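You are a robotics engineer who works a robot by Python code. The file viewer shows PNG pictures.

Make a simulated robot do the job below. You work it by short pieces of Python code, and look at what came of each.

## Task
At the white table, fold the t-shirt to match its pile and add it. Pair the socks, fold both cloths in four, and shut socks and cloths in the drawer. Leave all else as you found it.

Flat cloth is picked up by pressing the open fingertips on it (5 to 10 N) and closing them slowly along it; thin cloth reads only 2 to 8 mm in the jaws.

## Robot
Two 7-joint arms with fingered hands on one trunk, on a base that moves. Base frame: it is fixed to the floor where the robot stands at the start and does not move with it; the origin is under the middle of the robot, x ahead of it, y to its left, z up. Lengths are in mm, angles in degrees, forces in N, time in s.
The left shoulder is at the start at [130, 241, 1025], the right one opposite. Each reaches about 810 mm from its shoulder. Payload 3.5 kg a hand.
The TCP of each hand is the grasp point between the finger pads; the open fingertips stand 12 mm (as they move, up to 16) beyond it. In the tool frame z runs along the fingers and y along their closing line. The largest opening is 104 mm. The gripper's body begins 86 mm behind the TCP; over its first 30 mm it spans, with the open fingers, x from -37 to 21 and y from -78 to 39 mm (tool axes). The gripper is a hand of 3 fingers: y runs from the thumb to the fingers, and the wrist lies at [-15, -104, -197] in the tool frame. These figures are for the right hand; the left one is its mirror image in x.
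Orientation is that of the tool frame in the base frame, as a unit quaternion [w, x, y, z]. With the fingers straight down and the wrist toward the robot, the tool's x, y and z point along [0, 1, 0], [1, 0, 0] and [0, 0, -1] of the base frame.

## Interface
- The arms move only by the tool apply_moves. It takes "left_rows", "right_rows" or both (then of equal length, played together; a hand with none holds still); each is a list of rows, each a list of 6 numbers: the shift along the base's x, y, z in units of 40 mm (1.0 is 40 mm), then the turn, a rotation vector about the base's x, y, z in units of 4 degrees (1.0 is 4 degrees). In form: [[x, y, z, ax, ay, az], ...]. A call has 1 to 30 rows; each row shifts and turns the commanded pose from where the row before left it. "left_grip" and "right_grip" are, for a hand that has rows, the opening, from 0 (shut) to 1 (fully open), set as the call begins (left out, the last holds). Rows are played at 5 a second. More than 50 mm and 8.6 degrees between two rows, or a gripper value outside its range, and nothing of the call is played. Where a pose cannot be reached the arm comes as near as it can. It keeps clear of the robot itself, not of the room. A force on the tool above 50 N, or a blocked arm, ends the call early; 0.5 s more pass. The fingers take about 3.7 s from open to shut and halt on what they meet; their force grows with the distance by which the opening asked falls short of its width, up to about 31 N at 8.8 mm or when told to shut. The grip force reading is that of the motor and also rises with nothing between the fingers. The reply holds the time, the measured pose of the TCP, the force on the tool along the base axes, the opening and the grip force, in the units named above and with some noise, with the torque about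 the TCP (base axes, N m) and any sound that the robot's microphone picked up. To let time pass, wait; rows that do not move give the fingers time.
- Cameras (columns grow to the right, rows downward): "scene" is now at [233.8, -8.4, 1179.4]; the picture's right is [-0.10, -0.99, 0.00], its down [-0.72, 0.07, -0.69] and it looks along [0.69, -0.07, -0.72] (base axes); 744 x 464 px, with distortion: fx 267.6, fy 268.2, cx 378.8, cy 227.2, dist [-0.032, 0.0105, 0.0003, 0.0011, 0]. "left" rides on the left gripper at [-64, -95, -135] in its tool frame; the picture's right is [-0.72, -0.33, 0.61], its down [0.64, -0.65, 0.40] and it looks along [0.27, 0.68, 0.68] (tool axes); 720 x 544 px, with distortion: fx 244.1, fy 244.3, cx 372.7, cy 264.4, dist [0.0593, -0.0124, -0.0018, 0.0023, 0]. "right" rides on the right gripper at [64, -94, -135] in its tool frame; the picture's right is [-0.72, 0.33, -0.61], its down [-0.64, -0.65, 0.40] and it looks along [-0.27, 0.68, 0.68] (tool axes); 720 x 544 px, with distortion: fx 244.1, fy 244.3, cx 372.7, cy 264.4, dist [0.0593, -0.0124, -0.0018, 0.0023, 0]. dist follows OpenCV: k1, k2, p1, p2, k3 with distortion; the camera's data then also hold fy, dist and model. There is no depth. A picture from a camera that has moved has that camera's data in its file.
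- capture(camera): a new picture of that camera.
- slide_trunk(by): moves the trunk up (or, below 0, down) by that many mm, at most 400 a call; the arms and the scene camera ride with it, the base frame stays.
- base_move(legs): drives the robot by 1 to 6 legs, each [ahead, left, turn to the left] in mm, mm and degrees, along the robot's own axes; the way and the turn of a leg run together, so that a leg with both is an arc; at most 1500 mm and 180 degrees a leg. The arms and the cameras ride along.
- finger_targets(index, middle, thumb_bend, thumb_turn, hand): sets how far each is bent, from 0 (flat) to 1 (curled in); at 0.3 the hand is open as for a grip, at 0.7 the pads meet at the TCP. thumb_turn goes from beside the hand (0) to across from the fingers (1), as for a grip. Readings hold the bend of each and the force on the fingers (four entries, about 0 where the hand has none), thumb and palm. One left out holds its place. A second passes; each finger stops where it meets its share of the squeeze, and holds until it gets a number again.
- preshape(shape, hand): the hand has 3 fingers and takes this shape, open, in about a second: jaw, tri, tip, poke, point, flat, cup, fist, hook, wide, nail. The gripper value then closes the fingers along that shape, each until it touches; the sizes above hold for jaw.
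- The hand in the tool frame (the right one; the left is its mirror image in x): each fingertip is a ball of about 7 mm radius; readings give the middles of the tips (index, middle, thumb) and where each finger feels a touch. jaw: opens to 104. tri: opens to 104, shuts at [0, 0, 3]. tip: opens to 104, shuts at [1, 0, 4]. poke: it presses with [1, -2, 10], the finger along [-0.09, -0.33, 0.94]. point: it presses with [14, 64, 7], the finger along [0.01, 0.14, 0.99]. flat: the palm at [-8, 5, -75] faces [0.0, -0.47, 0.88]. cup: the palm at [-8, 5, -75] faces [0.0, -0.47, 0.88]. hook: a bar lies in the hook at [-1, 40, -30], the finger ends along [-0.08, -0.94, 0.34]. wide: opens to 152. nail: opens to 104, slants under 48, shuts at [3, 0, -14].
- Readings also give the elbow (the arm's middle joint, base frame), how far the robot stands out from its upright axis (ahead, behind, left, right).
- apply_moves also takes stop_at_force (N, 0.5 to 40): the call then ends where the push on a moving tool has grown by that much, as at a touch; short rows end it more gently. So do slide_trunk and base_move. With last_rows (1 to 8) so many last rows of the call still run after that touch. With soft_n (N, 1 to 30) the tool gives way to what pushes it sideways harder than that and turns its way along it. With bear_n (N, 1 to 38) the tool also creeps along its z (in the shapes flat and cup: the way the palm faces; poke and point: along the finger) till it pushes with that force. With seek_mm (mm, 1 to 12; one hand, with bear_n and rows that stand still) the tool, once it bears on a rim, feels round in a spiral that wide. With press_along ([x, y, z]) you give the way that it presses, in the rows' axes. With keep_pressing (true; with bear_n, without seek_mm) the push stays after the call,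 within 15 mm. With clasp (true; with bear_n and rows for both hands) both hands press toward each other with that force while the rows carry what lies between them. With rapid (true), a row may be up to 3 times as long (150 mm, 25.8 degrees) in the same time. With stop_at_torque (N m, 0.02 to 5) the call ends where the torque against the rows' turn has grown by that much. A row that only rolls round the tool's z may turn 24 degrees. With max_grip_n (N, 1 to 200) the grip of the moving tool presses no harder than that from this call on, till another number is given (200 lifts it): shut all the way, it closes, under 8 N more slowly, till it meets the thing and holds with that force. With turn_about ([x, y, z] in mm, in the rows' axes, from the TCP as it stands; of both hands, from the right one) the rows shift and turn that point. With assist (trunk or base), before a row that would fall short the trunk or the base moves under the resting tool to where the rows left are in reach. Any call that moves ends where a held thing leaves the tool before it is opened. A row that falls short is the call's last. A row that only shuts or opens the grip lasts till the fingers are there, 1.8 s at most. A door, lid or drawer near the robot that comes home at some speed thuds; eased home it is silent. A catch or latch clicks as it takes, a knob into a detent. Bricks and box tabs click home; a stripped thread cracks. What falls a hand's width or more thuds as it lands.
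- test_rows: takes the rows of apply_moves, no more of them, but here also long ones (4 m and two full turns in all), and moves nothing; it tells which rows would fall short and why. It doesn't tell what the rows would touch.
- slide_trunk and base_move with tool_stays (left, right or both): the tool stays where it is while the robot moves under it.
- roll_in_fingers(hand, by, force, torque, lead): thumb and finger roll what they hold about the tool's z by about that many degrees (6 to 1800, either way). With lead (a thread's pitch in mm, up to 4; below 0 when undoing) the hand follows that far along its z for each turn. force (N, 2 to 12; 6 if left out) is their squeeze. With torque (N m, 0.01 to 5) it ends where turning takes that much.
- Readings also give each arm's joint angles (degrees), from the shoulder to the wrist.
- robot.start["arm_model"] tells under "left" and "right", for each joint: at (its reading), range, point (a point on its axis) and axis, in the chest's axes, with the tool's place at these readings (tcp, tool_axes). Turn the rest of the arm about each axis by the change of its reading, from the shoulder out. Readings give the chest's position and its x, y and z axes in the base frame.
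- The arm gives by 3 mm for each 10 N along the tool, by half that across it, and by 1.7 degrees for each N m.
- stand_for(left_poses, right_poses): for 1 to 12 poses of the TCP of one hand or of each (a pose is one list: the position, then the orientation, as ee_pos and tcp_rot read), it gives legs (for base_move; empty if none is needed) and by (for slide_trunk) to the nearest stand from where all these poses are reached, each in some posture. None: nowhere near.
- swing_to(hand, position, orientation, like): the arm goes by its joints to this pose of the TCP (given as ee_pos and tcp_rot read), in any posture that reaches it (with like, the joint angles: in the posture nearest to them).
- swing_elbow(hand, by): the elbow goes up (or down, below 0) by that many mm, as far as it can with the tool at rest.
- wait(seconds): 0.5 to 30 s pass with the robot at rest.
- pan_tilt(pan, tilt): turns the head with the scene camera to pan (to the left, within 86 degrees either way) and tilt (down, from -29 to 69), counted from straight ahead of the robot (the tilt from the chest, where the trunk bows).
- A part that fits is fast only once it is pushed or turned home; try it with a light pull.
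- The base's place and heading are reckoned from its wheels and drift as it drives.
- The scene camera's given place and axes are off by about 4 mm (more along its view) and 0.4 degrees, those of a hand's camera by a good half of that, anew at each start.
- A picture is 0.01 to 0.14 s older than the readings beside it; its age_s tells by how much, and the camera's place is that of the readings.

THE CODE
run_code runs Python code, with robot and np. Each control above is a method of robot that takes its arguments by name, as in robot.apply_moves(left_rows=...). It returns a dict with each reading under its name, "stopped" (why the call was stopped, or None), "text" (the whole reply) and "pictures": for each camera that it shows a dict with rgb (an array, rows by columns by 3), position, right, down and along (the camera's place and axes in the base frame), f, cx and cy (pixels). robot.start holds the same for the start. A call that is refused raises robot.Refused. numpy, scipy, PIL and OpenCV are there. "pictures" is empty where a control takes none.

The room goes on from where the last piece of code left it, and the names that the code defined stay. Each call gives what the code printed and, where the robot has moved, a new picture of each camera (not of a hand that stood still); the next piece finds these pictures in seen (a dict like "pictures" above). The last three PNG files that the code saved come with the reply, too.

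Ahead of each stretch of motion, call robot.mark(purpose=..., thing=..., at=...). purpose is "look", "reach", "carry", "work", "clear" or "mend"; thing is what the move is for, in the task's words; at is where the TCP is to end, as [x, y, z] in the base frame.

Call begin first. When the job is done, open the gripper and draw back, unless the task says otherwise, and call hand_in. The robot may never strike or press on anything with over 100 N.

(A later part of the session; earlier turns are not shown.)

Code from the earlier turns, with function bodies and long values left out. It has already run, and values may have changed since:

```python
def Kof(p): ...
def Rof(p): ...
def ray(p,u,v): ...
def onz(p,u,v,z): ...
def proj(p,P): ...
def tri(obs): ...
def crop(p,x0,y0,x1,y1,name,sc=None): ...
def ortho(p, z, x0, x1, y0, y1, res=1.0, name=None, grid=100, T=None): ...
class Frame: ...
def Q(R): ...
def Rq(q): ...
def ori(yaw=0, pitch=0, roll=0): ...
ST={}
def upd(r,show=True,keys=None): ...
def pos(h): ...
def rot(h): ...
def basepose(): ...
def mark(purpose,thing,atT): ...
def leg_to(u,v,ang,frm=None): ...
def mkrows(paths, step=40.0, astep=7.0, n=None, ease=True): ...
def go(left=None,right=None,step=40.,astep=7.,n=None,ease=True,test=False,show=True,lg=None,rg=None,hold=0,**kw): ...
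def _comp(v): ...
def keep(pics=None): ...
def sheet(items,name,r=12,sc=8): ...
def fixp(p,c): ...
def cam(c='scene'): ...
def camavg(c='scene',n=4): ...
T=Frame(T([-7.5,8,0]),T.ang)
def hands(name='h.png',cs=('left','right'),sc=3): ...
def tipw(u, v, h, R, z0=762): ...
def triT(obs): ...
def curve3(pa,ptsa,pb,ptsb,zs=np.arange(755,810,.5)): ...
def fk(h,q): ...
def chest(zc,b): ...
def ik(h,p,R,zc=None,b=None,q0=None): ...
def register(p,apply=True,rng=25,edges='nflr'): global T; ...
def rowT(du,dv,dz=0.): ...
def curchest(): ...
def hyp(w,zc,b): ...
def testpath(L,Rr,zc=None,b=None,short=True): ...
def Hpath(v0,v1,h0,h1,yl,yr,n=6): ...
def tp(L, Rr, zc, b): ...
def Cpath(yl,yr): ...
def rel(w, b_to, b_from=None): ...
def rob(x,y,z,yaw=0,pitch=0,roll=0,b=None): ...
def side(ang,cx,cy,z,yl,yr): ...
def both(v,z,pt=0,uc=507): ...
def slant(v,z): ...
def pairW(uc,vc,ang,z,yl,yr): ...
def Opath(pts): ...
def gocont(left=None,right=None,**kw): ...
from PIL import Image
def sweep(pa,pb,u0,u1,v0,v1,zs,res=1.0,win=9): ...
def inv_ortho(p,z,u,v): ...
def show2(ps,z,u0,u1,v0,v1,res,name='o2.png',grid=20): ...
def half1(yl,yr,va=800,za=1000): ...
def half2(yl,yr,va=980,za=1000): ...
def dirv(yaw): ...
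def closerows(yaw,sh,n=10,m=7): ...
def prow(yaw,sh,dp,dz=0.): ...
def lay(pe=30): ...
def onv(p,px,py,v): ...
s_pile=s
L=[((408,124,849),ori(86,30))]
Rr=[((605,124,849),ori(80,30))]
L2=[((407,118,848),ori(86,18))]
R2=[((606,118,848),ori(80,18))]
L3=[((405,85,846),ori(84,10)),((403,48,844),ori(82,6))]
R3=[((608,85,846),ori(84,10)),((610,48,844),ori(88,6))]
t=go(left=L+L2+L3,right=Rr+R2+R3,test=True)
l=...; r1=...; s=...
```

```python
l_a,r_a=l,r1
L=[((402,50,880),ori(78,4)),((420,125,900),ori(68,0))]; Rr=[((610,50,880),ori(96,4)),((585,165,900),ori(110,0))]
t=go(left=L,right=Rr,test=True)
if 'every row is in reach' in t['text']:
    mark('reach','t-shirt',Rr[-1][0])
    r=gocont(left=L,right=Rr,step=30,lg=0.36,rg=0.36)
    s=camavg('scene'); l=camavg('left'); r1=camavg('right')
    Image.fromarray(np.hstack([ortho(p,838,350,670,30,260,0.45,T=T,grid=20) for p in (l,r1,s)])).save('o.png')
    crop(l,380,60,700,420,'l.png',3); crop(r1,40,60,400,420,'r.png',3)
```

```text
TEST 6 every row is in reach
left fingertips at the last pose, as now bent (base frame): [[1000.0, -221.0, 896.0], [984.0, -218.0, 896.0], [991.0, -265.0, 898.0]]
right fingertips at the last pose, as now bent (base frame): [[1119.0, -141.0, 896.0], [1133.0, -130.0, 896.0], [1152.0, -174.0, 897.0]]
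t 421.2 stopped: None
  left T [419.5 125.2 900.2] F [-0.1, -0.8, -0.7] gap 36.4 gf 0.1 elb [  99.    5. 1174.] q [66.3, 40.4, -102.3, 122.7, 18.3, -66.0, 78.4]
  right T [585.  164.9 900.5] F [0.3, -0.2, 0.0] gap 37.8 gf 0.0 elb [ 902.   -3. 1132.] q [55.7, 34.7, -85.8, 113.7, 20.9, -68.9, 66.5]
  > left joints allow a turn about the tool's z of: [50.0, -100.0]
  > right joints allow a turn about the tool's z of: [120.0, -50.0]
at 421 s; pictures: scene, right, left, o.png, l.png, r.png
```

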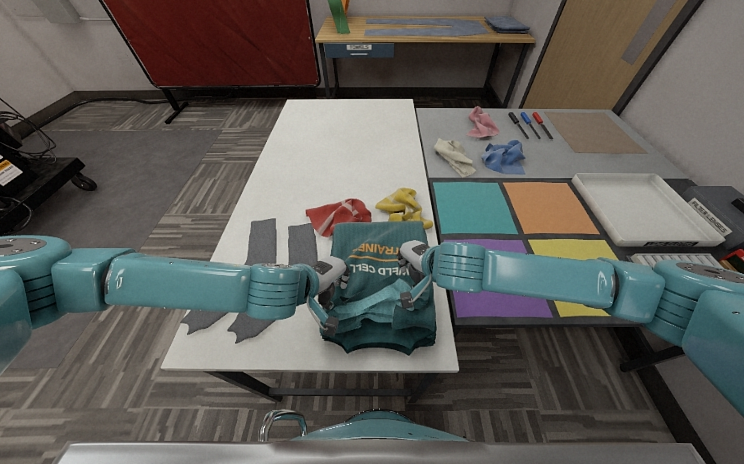

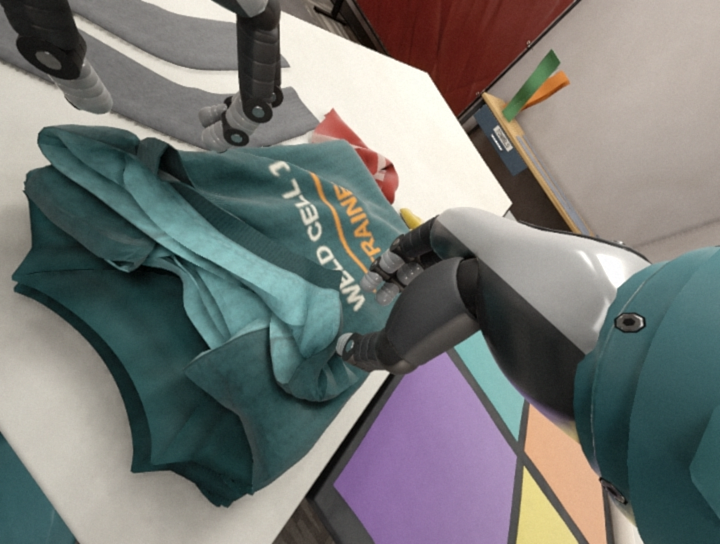

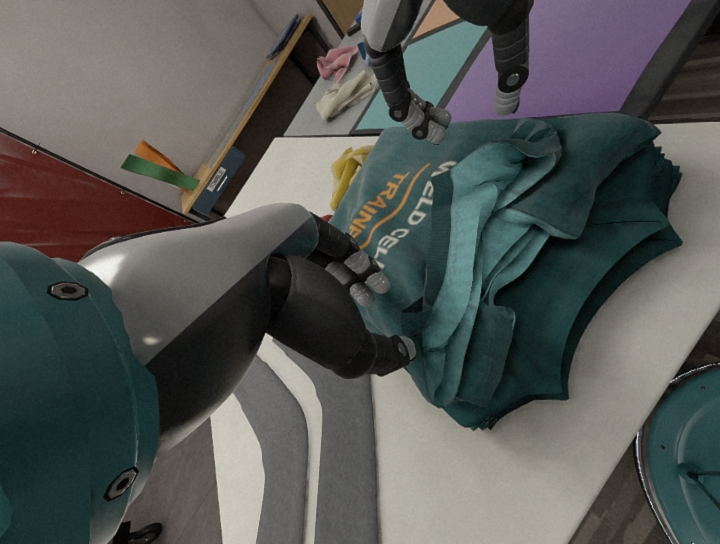

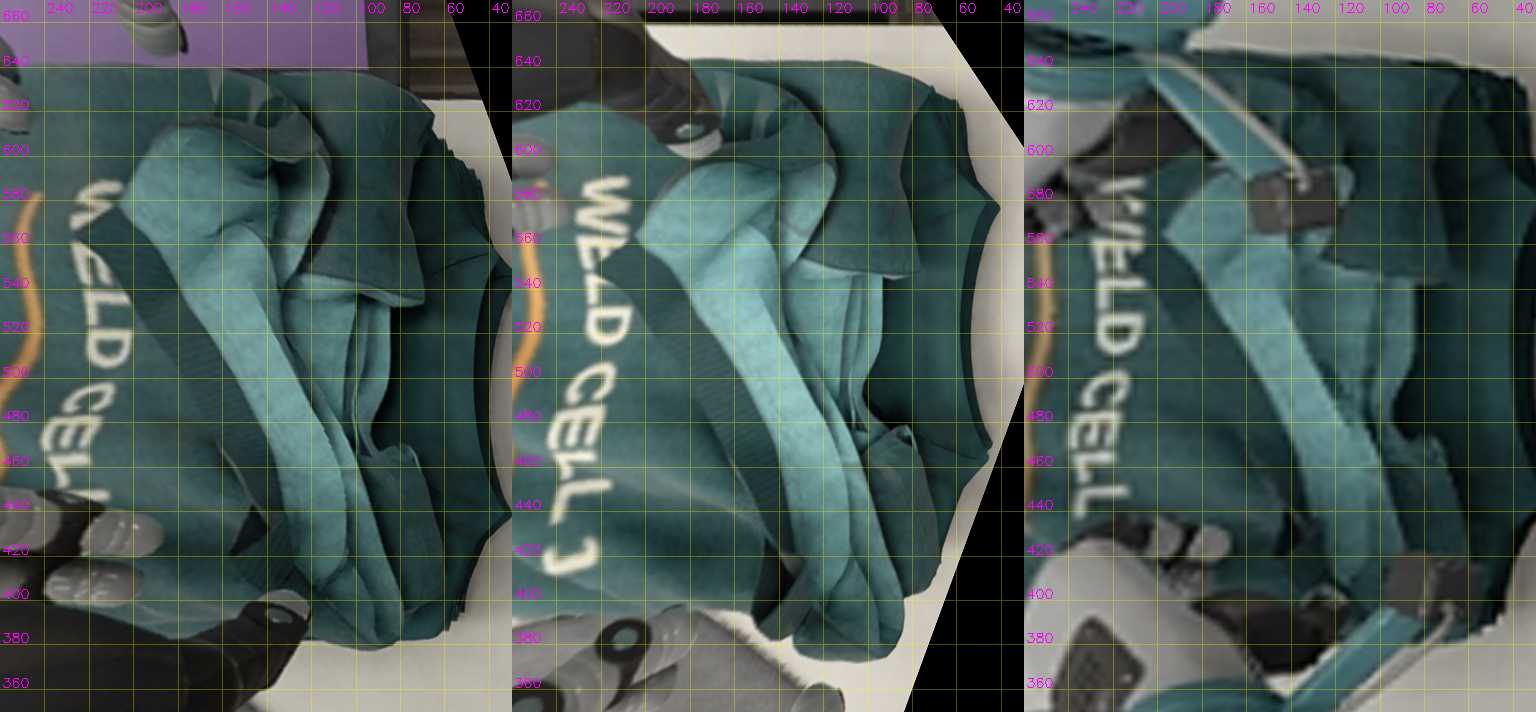

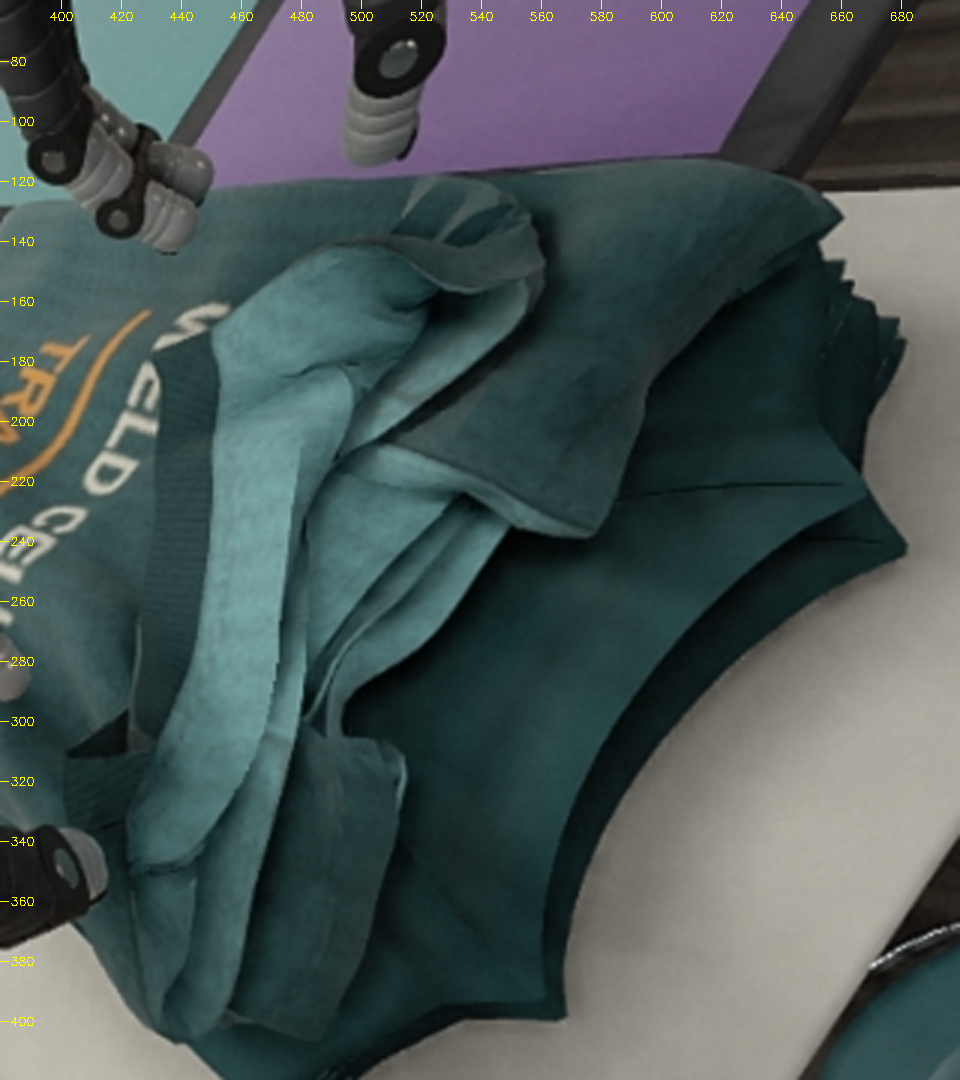

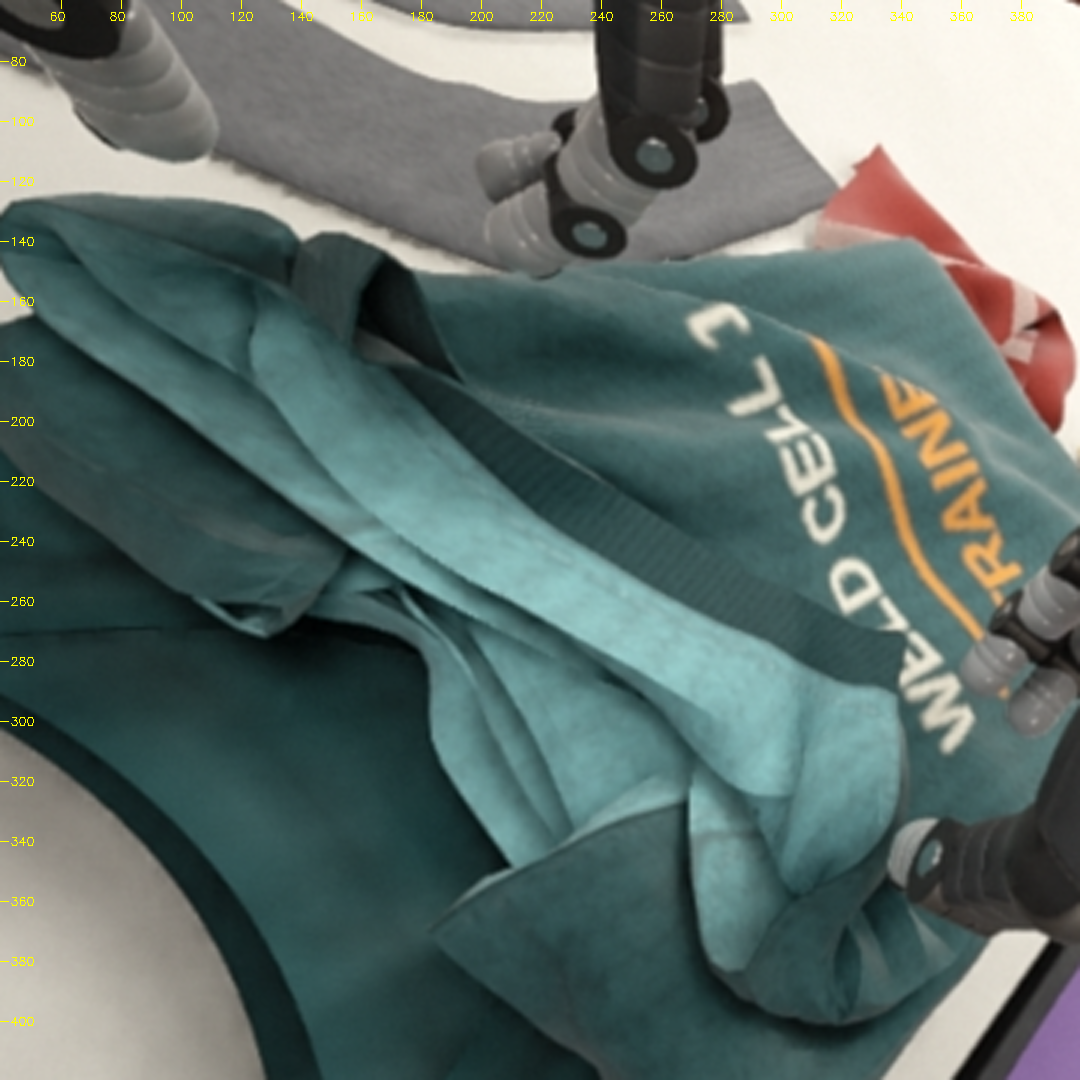

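```python
for nm,a,b in [('near tip a',(401,313),(166,144)),('near tip b',(402,333),(145,137)),('near band root',(424,336),(138,155)),('near inner',(430,308),(158,178)),('far tip',(431,176),(340,271)),('far base',(450,168),(338,291)),('far shoulder',(490,140),(337,335)),('W',(447,161),(357,310)),('hem flap corner',(578,238),(183,371))]:
    print(nm,triT([(l,*a),(r1,*b)]))
Z,C=sweep(l,r1,370,650,40,300,np.arange(805,880,1.5),win=6)
print('  v',' '.join('%4d'%v for v in range(280,50,-15)))
for u in range(630,375,-15):
    print('%3d'%u,' '.join(('%4d'%Z[650-u,300-v] if C[650-u,300-v]>.6 else '   .') for v in range(280,50,-15)))
```

```text
near tip a (array([422.6, 128.9, 877.6]), [0.8, 0.8])
near tip b (array([409.4, 124.6, 868.4]), [0.9, 0.9])
near band root (array([416.6, 115.5, 859.3]), [3.5, 3.5])
near inner (array([438.2, 116.8, 866.8]), [0.9, 0.9])
far tip (array([549.4, 197.6, 866.1]), [0.4, 0.4])
far base (array([563.3, 186.1, 861.7]), [0.7, 0.7])
far shoulder (array([590.9, 158.8, 865.8]), [0.0, 0.0])
W (array([591.1, 218.3, 833.7]), [3.3, 3.3])
hem flap corner (array([547.6,  78.2, 809.4]), [1.6, 1.6])
  v  280  265  250  235  220  205  190  175  160  145  130  115  100   85   70   55
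630    .    .    .  823    .    .    .    .    .    .    .  835    .    .    .    .
615    .    .    .    .    .    .    .    .    .    .  839  844  842    .    .    .
600    .    .    .  832  833    .    .    .    .    .    .  823  857    .    .    .
585    .    .    .  833  835    .    .  860    .  815  827  827  829    .    .  850
570    .    .    .  833    .    .    .  856  839  820  826  826    .    .    .    .
555  805  818  829    .    .    .  857  859  836    .  824  829    .    .    .    .
540  809  814  814    .    .    .    .  860  865  812    .    .    .    .    .    .
525  817  817  815  818  817    .    .  850  853  857  805    .    .    .    .    .
510  836  823  821  820  815    .    .  845  854  856  865  871    .    .    .    .
495  841  832  821  821  820    .    .    .  847  857  863  874    .    .    .    .
480  839  833  832  830  826    .    .    .    .  854  868  868    .    .    .    .
465  839  832    .    .  832  856    .    .    .    .    .    .    .    .    .    .
450    .    .    .    .  830    .  833  836  805    .    .    .    .    .    .    .
435    .    .    .    .    .    .    .  832    .    .    .    .    .    .    .    .
420    .  868    .    .    .    .    .  836    .    .    .  815    .    .    .    .
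405  808  866  862  859    .    .    .    .  842    .    .    .    .    .    .    .
390    .  815  862    .    .    .    .    .    .    .    .    .  850    .    .    .
at 421 s; pictures: none, as the robot has not moved
```

```python
L=[((420,122,885),ori(74,-6)),((420,120,861),ori(76,-10))]; Rr=[((560,190,885),ori(112,-14)),((558,189,854),ori(112,-20))]
L2=[((421,105,872),ori(74,0)),((423,80,868),ori(72,12)),((424,56,842),ori(70,22))]; R2=[((563,150,893),ori(112,-5)),((567,100,880),ori(111,10)),((570,54,842),ori(110,22))]
t=go(left=L+L2,right=Rr+R2,test=True)
if 'every row is in reach' in t['text']:
    mark('reach','t-shirt',Rr[-1][0])
    r=go(left=L,right=Rr,step=18,lg=0.38,rg=0.4)
    hands('h0.png')
    r=go(left=[((419,116,861),None)],right=[((560,184,855),None)],n=10,ease=False,lg=0,rg=0,max_grip_n=14)
    print(ST['left_fingertips'],ST['right_fingertips']); hands()
```

```text
TEST 11 every row is in reach
left fingertips at the last pose, as now bent (base frame): [[1025.0, -283.0, 847.0], [1008.0, -281.0, 847.0], [1015.0, -331.0, 828.0]]
right fingertips at the last pose, as now bent (base frame): [[1136.0, -248.0, 848.0], [1150.0, -238.0, 848.0], [1171.0, -284.0, 829.0]]
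t 422.7 stopped: None
  left T [420.1 119.9 860.1] F [0.4, -0.7, 0.4] gap 38.5 gf 0.0 elb [ 125.   13. 1156.] q [63.5, 34.6, -100.8, 113.4, 27.4, -69.2, 79.7]
  right T [557.8 188.6 853.4] F [-0.3, 1.0, 0.3] gap 41.0 gf 0.1 elb [ 824.   35. 1133.] q [60.3, 18.7, -85.1, 84.2, 46.1, -69.1, 48.0]
  > left joints allow a turn about the tool's z of: [50.0, -60.0]
  > right joints allow a turn about the tool's z of: [90.0, -80.0]
t 425.9 stopped: None
  left T [419.2 116.  861.5] F [0.3, 0.1, -0.1] gap 0.0 gf 14.1 elb [ 123.   12. 1156.] q [63.3, 35.0, -100.8, 114.4, 26.9, -69.7, 80.1]
  right T [559.2 184.6 855.5] F [-0.4, 0.9, -0.2] gap 0.0 gf 14.2 elb [ 828.   34. 1133.] q [60.2, 19.4, -85.1, 85.8, 45.6, -69.7, 48.8]
  > left joints allow a turn about the tool's z of: [50.0, -60.0]
  > right joints allow a turn about the tool's z of: [90.0, -80.0]
[[-5.6, 7.8, 4.6], [11.9, 3.2, 5.0], [-0.5, -6.1, 4.7]] [[6.9, 4.5, 3.8], [-11.2, 2.1, 5.9], [0.6, -7.0, 3.7]]
at 426 s; pictures: scene, right, left, h0.png, h.png
```

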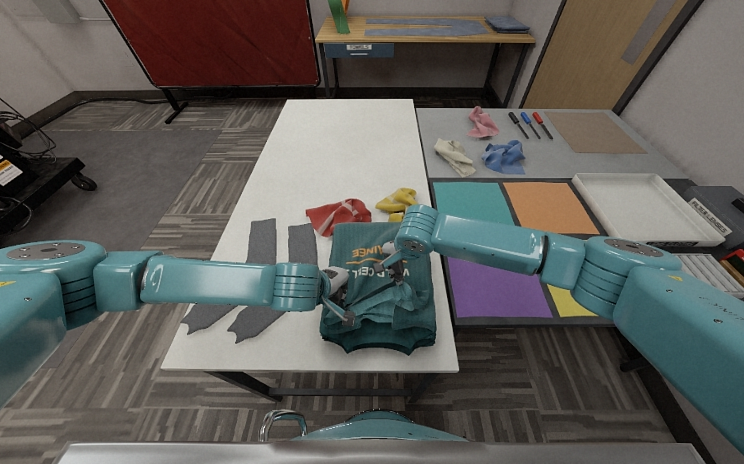

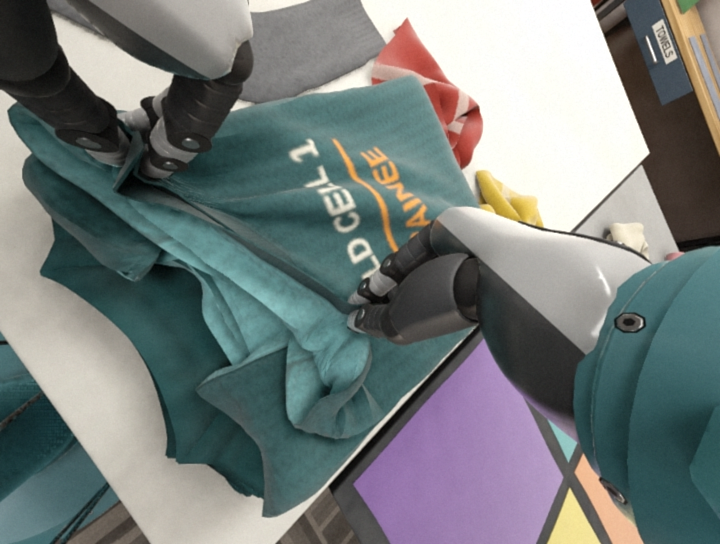

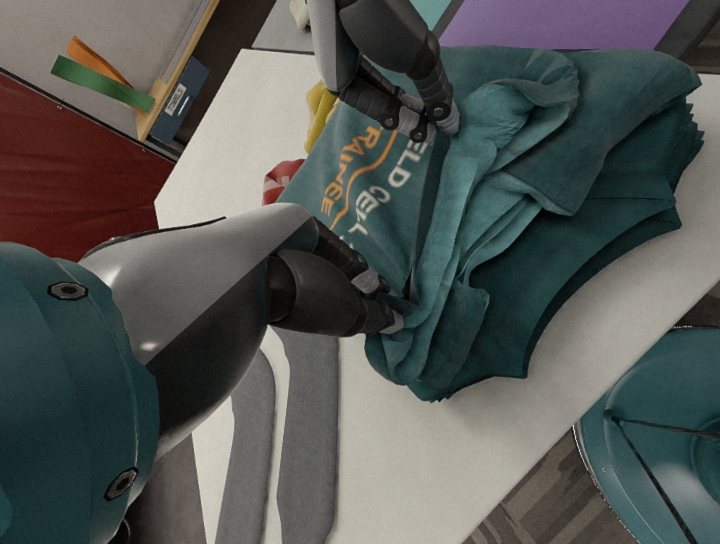

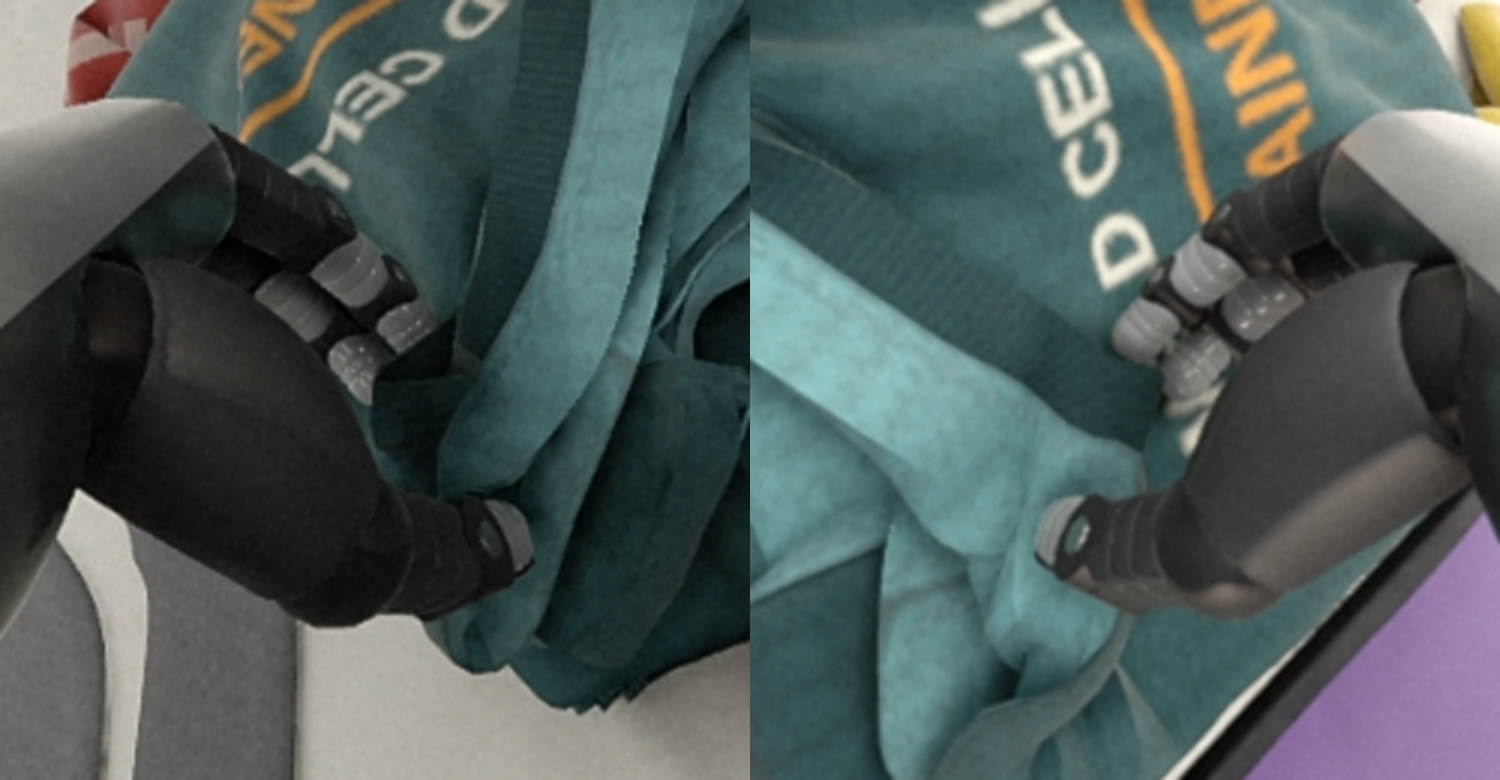

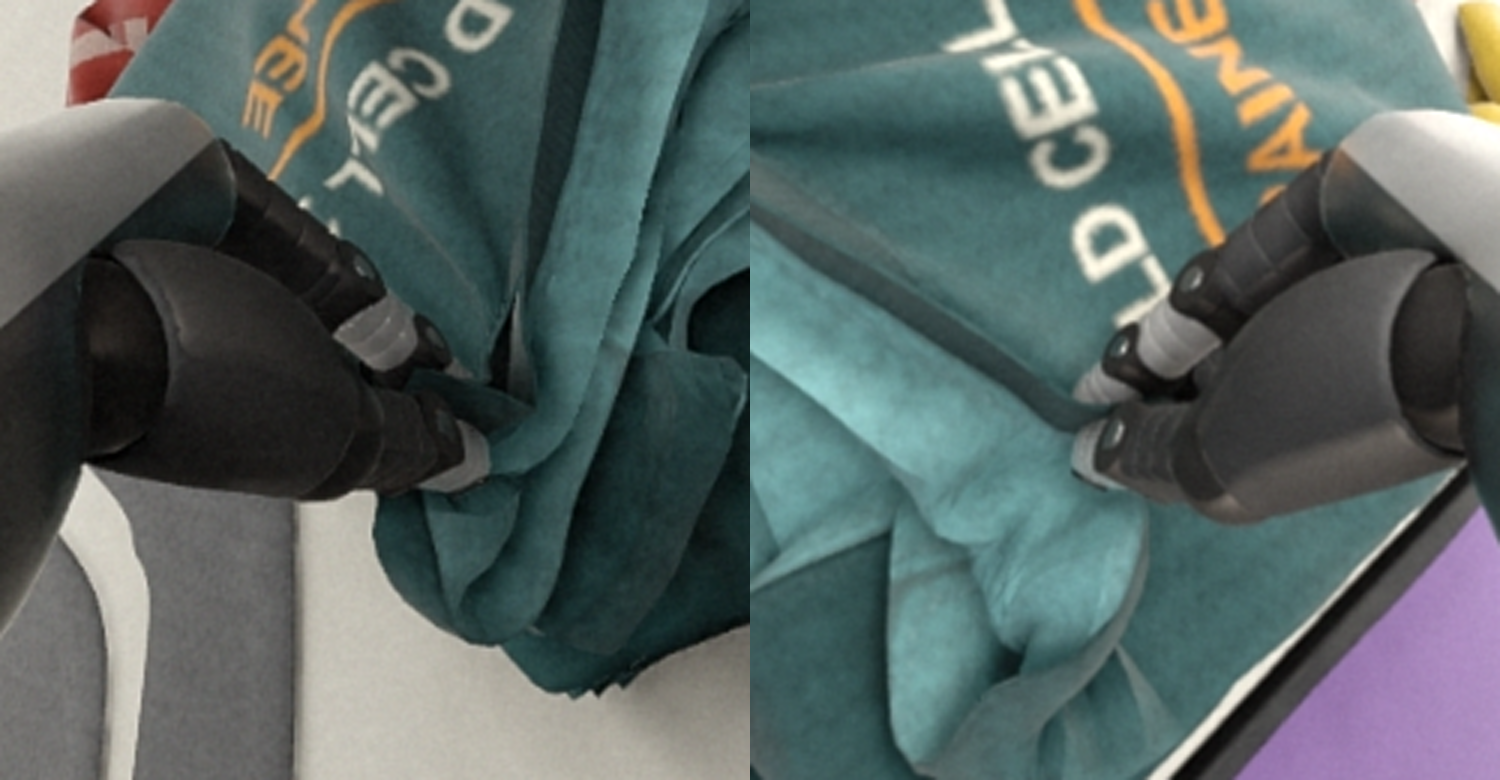

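```python
L2=[((420,105,872),ori(74,0)),((422,82,868),ori(72,14)),((424,60,842),ori(70,28))]; R2=[((564,148,893),ori(112,-3)),((568,100,880),ori(111,14)),((571,58,842),ori(110,28))]
t=go(left=L2,right=R2,test=True)
if 'every row is in reach' in t['text']:
    mark('work','t-shirt',R2[-1][0])
    r=go(left=L2,right=R2,step=16,astep=5)
    s=camavg('scene'); l=camavg('left'); r1=camavg('right'); crop(s,280,190,480,400,'s.png',5)
    ortho(s,835,300,720,-20,480,0.45,'o.png',T=T,grid=50)
```

```text
TEST 9 every row is in reach
left fingertips at the last pose, as now bent (base frame): [[1022.0, -294.0, 841.0], [1004.0, -297.0, 839.0], [1015.0, -306.0, 835.0]]
right fingertips at the last pose, as now bent (base frame): [[1149.0, -262.0, 840.0], [1163.0, -251.0, 839.0], [1159.0, -265.0, 835.0]]
t 432.5 stopped: None
  left T [423.6  60.1 841.7] F [-0.3, 1.1, -0.2] gap 0.0 gf 13.9 elb [  98.  -72. 1091.] q [41.0, 40.4, -113.4, 117.4, -47.0, -73.4, 105.7]
  right T [571.3  57.4 842.2] F [1.0, -0.1, -1.0] gap 0.0 gf 13.8 elb [ 914. -107. 1058.] q [28.8, 37.1, -99.0, 115.8, -47.9, -69.0, 95.2]
  > left joints allow a turn about the tool's z of: [100.0, -130.0]
  > right joints allow a turn about the tool's z of: [110.0, -110.0]
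at 434 s; pictures: scene, right, left, s.png, o.png
```

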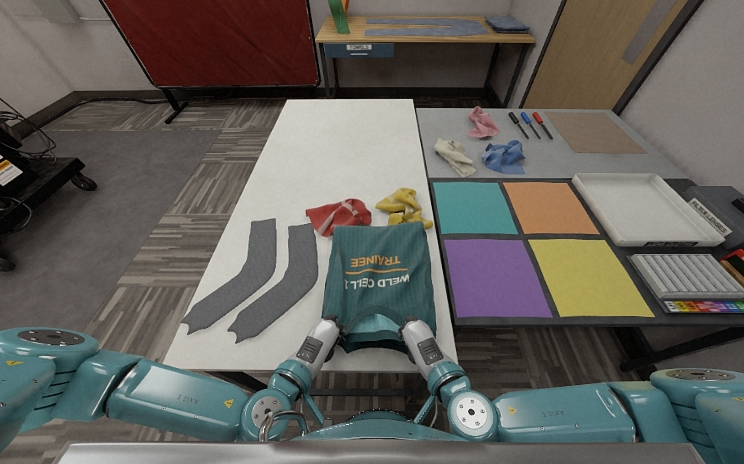

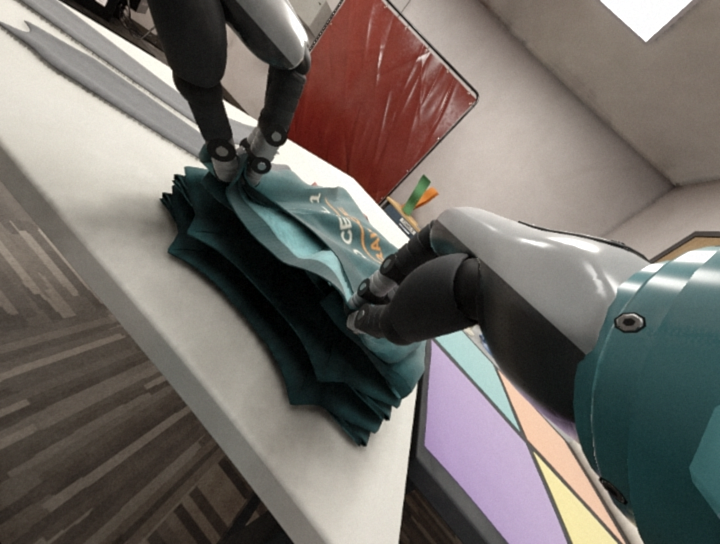

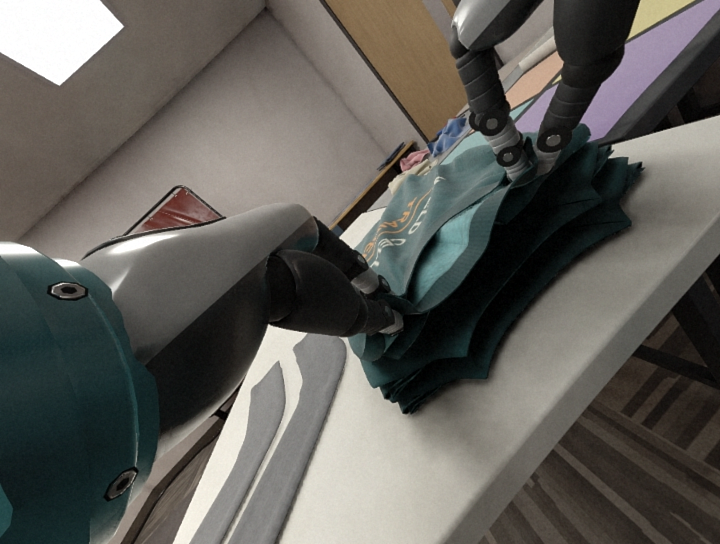

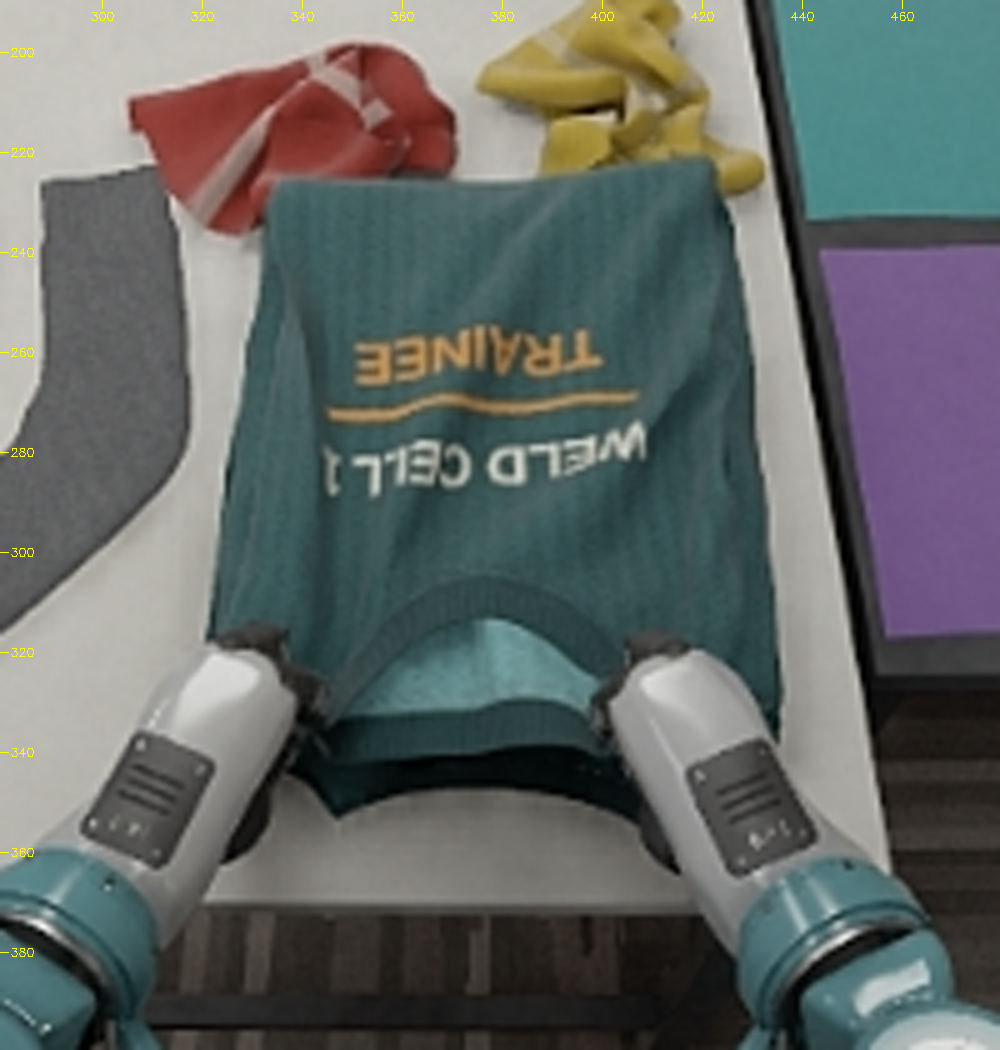

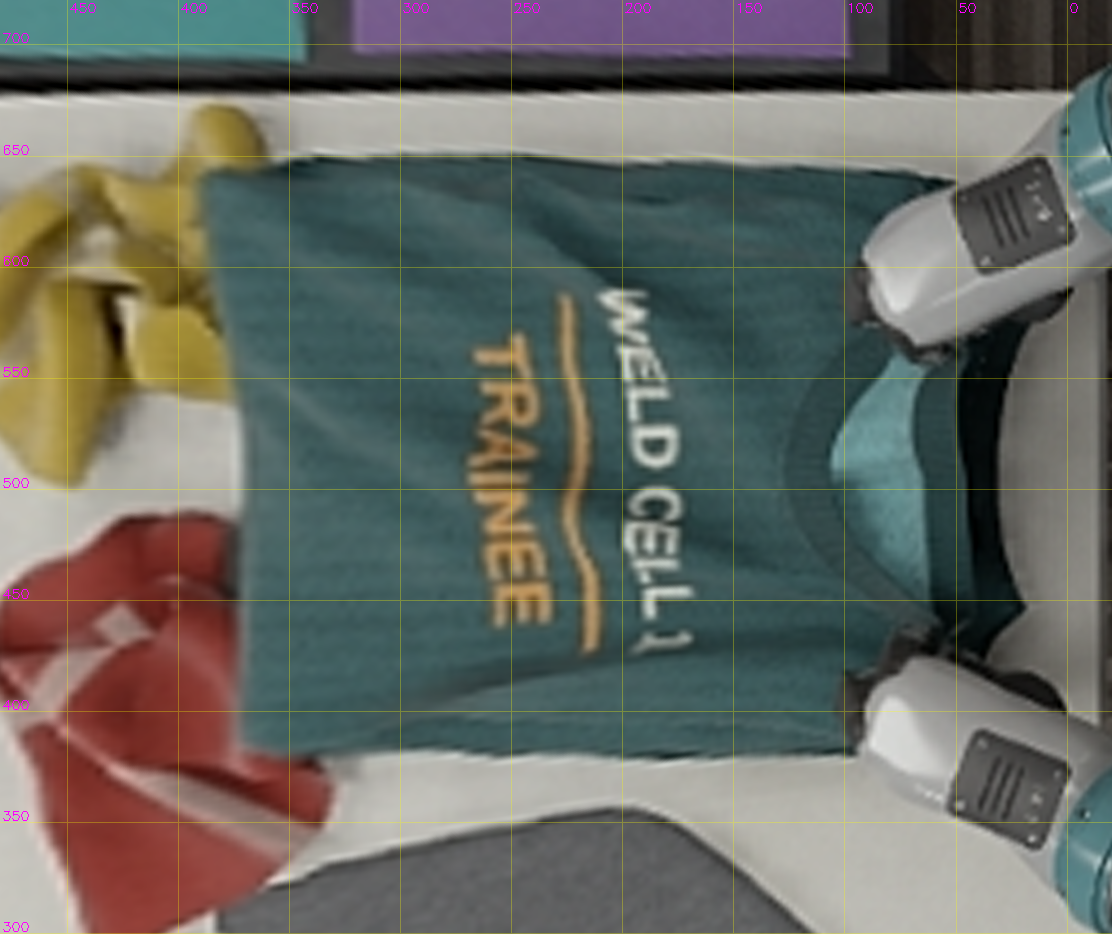

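```python
mark('clear','t-shirt',(690,20,930))
r=gocont(left=[((423,57,841),ori(70,16))],right=[((572,55,841),ori(110,16))],n=5,lg=0.28,rg=0.28,show=False)
r=gocont(left=[((418,18,843),ori(70,12))],right=[((578,16,843),ori(110,12))],n=4,show=False)
L=[((400,20,880),ori(72,6)),((290,110,950),ori(75,0))]; Rr=[((600,20,880),ori(108,6)),((730,110,950),ori(105,0))]
t=go(left=L,right=Rr,test=True)
if 'every row is in reach' in t['text']:
    r=gocont(left=L,right=Rr)
s=camavg('scene'); l=camavg('left'); r1=camavg('right'); crop(s,280,190,480,400,'s.png',5)
ortho(s,830,300,720,-20,480,0.45,'o.png',T=T,grid=50)
```

```text
TEST 7 every row is in reach
left fingertips at the last pose, as now bent (base frame): [[878.0, -272.0, 946.0], [861.0, -273.0, 946.0], [874.0, -317.0, 947.0]]
right fingertips at the last pose, as now bent (base frame): [[1276.0, -149.0, 946.0], [1291.0, -141.0, 946.0], [1305.0, -184.0, 947.0]]
t 438.7 stopped: None
  left T [289.9 110.2 949.5] F [0.1, -0.5, -0.5] gap 28.1 gf 0.0 elb [   3.  -88. 1235.] q [70.7, 68.4, -100.9, 136.2, 23.3, -58.7, 72.7]
  right T [729.7 110.  950.2] F [0.7, -0.3, -0.4] gap 29.2 gf 0.0 elb [1022. -100. 1206.] q [54.0, 67.4, -82.6, 136.6, 23.7, -62.4, 66.8]
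  > left joints allow a turn about the tool's z of: [40.0, -100.0]
  > right joints allow a turn about the tool's z of: [100.0, -240.0]
at 439 s; pictures: scene, right, left, s.png, o.png
```

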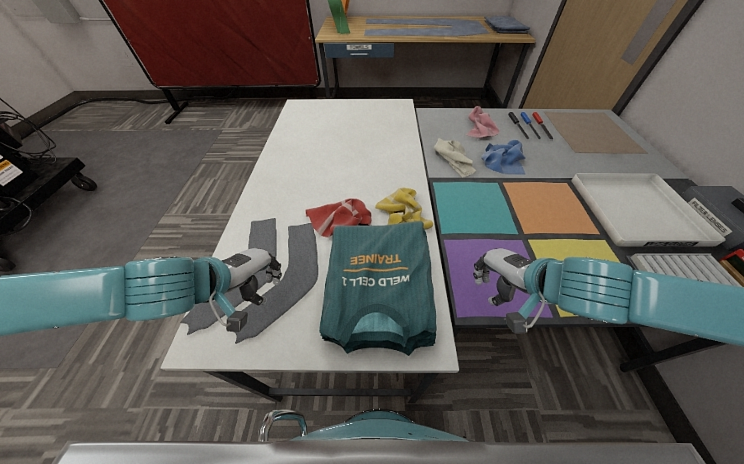

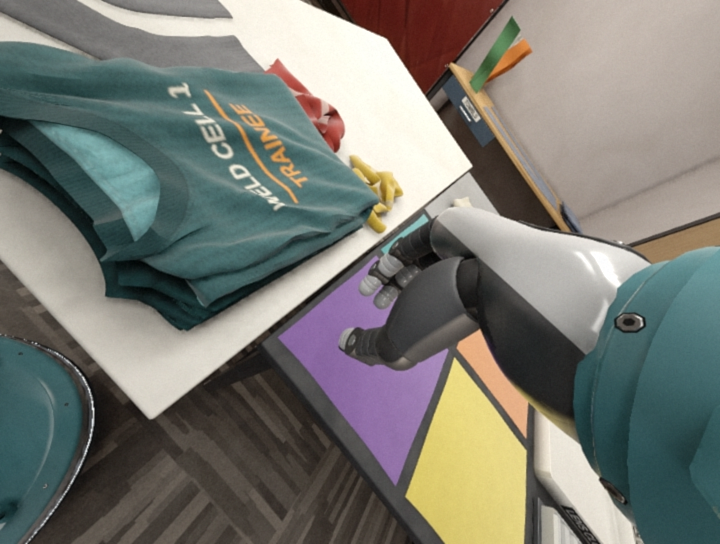

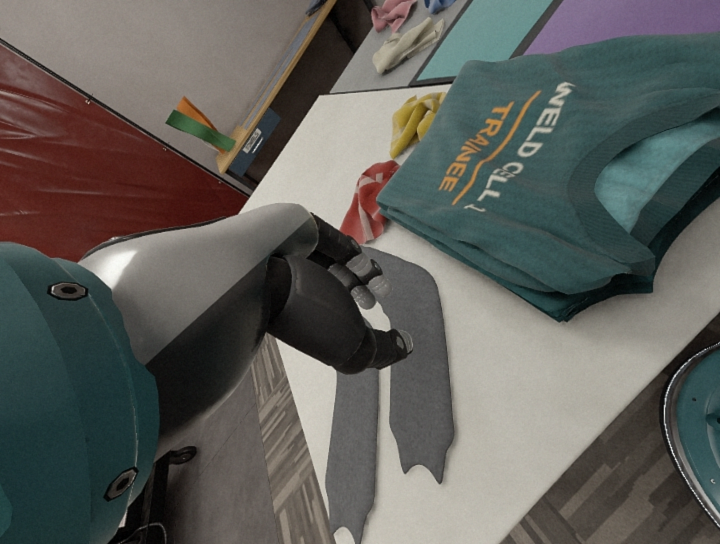

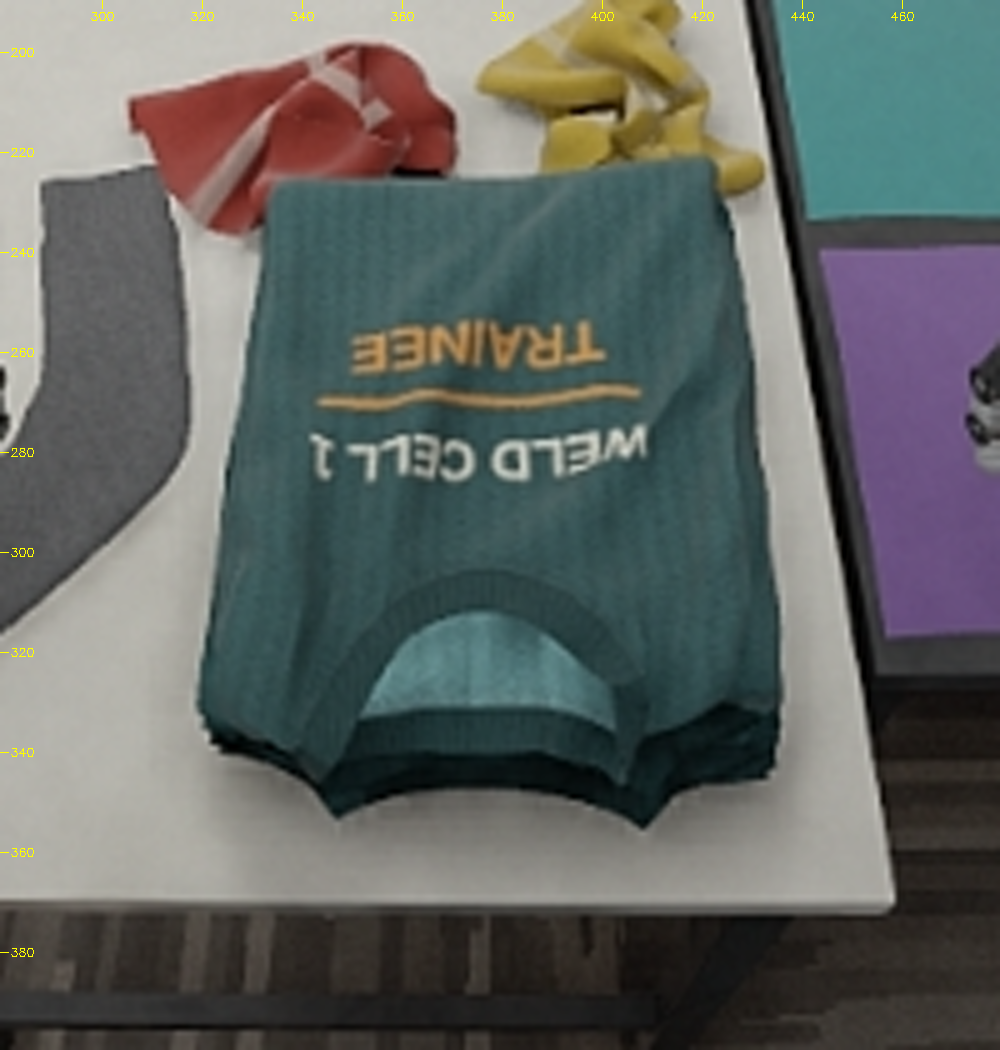

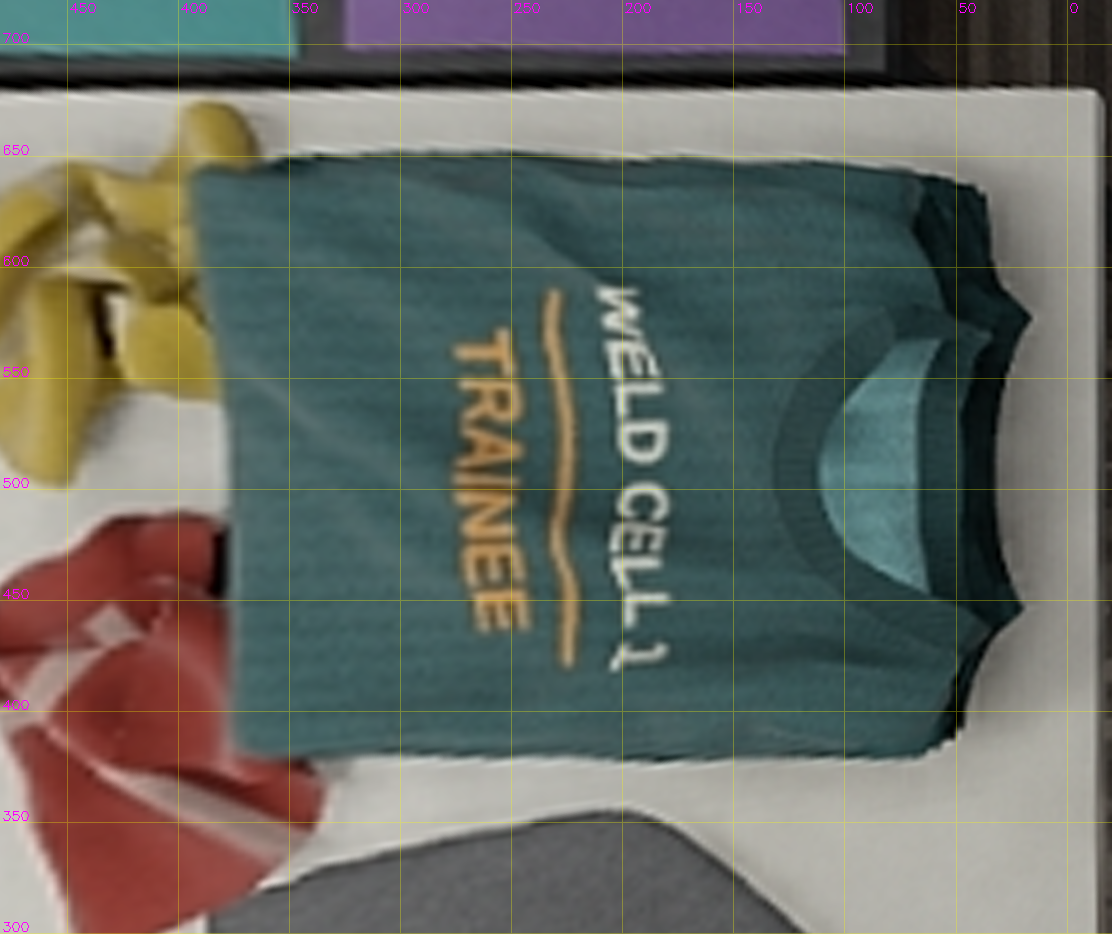

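```python
ortho(s_pile,764,-40,400,0,520,0.42,'o.png',T=T,grid=50)
s_end=s; l_end=l; r_end=r1
crop(s,295,175,445,250,'s.png',9)
crop(l,320,70,470,260,'l.png',5)
print(basepose())
```

```text
[ 510.70018586 -257.85191556   90.00863457]
at 439 s; pictures: o.png, s.png, l.png
```

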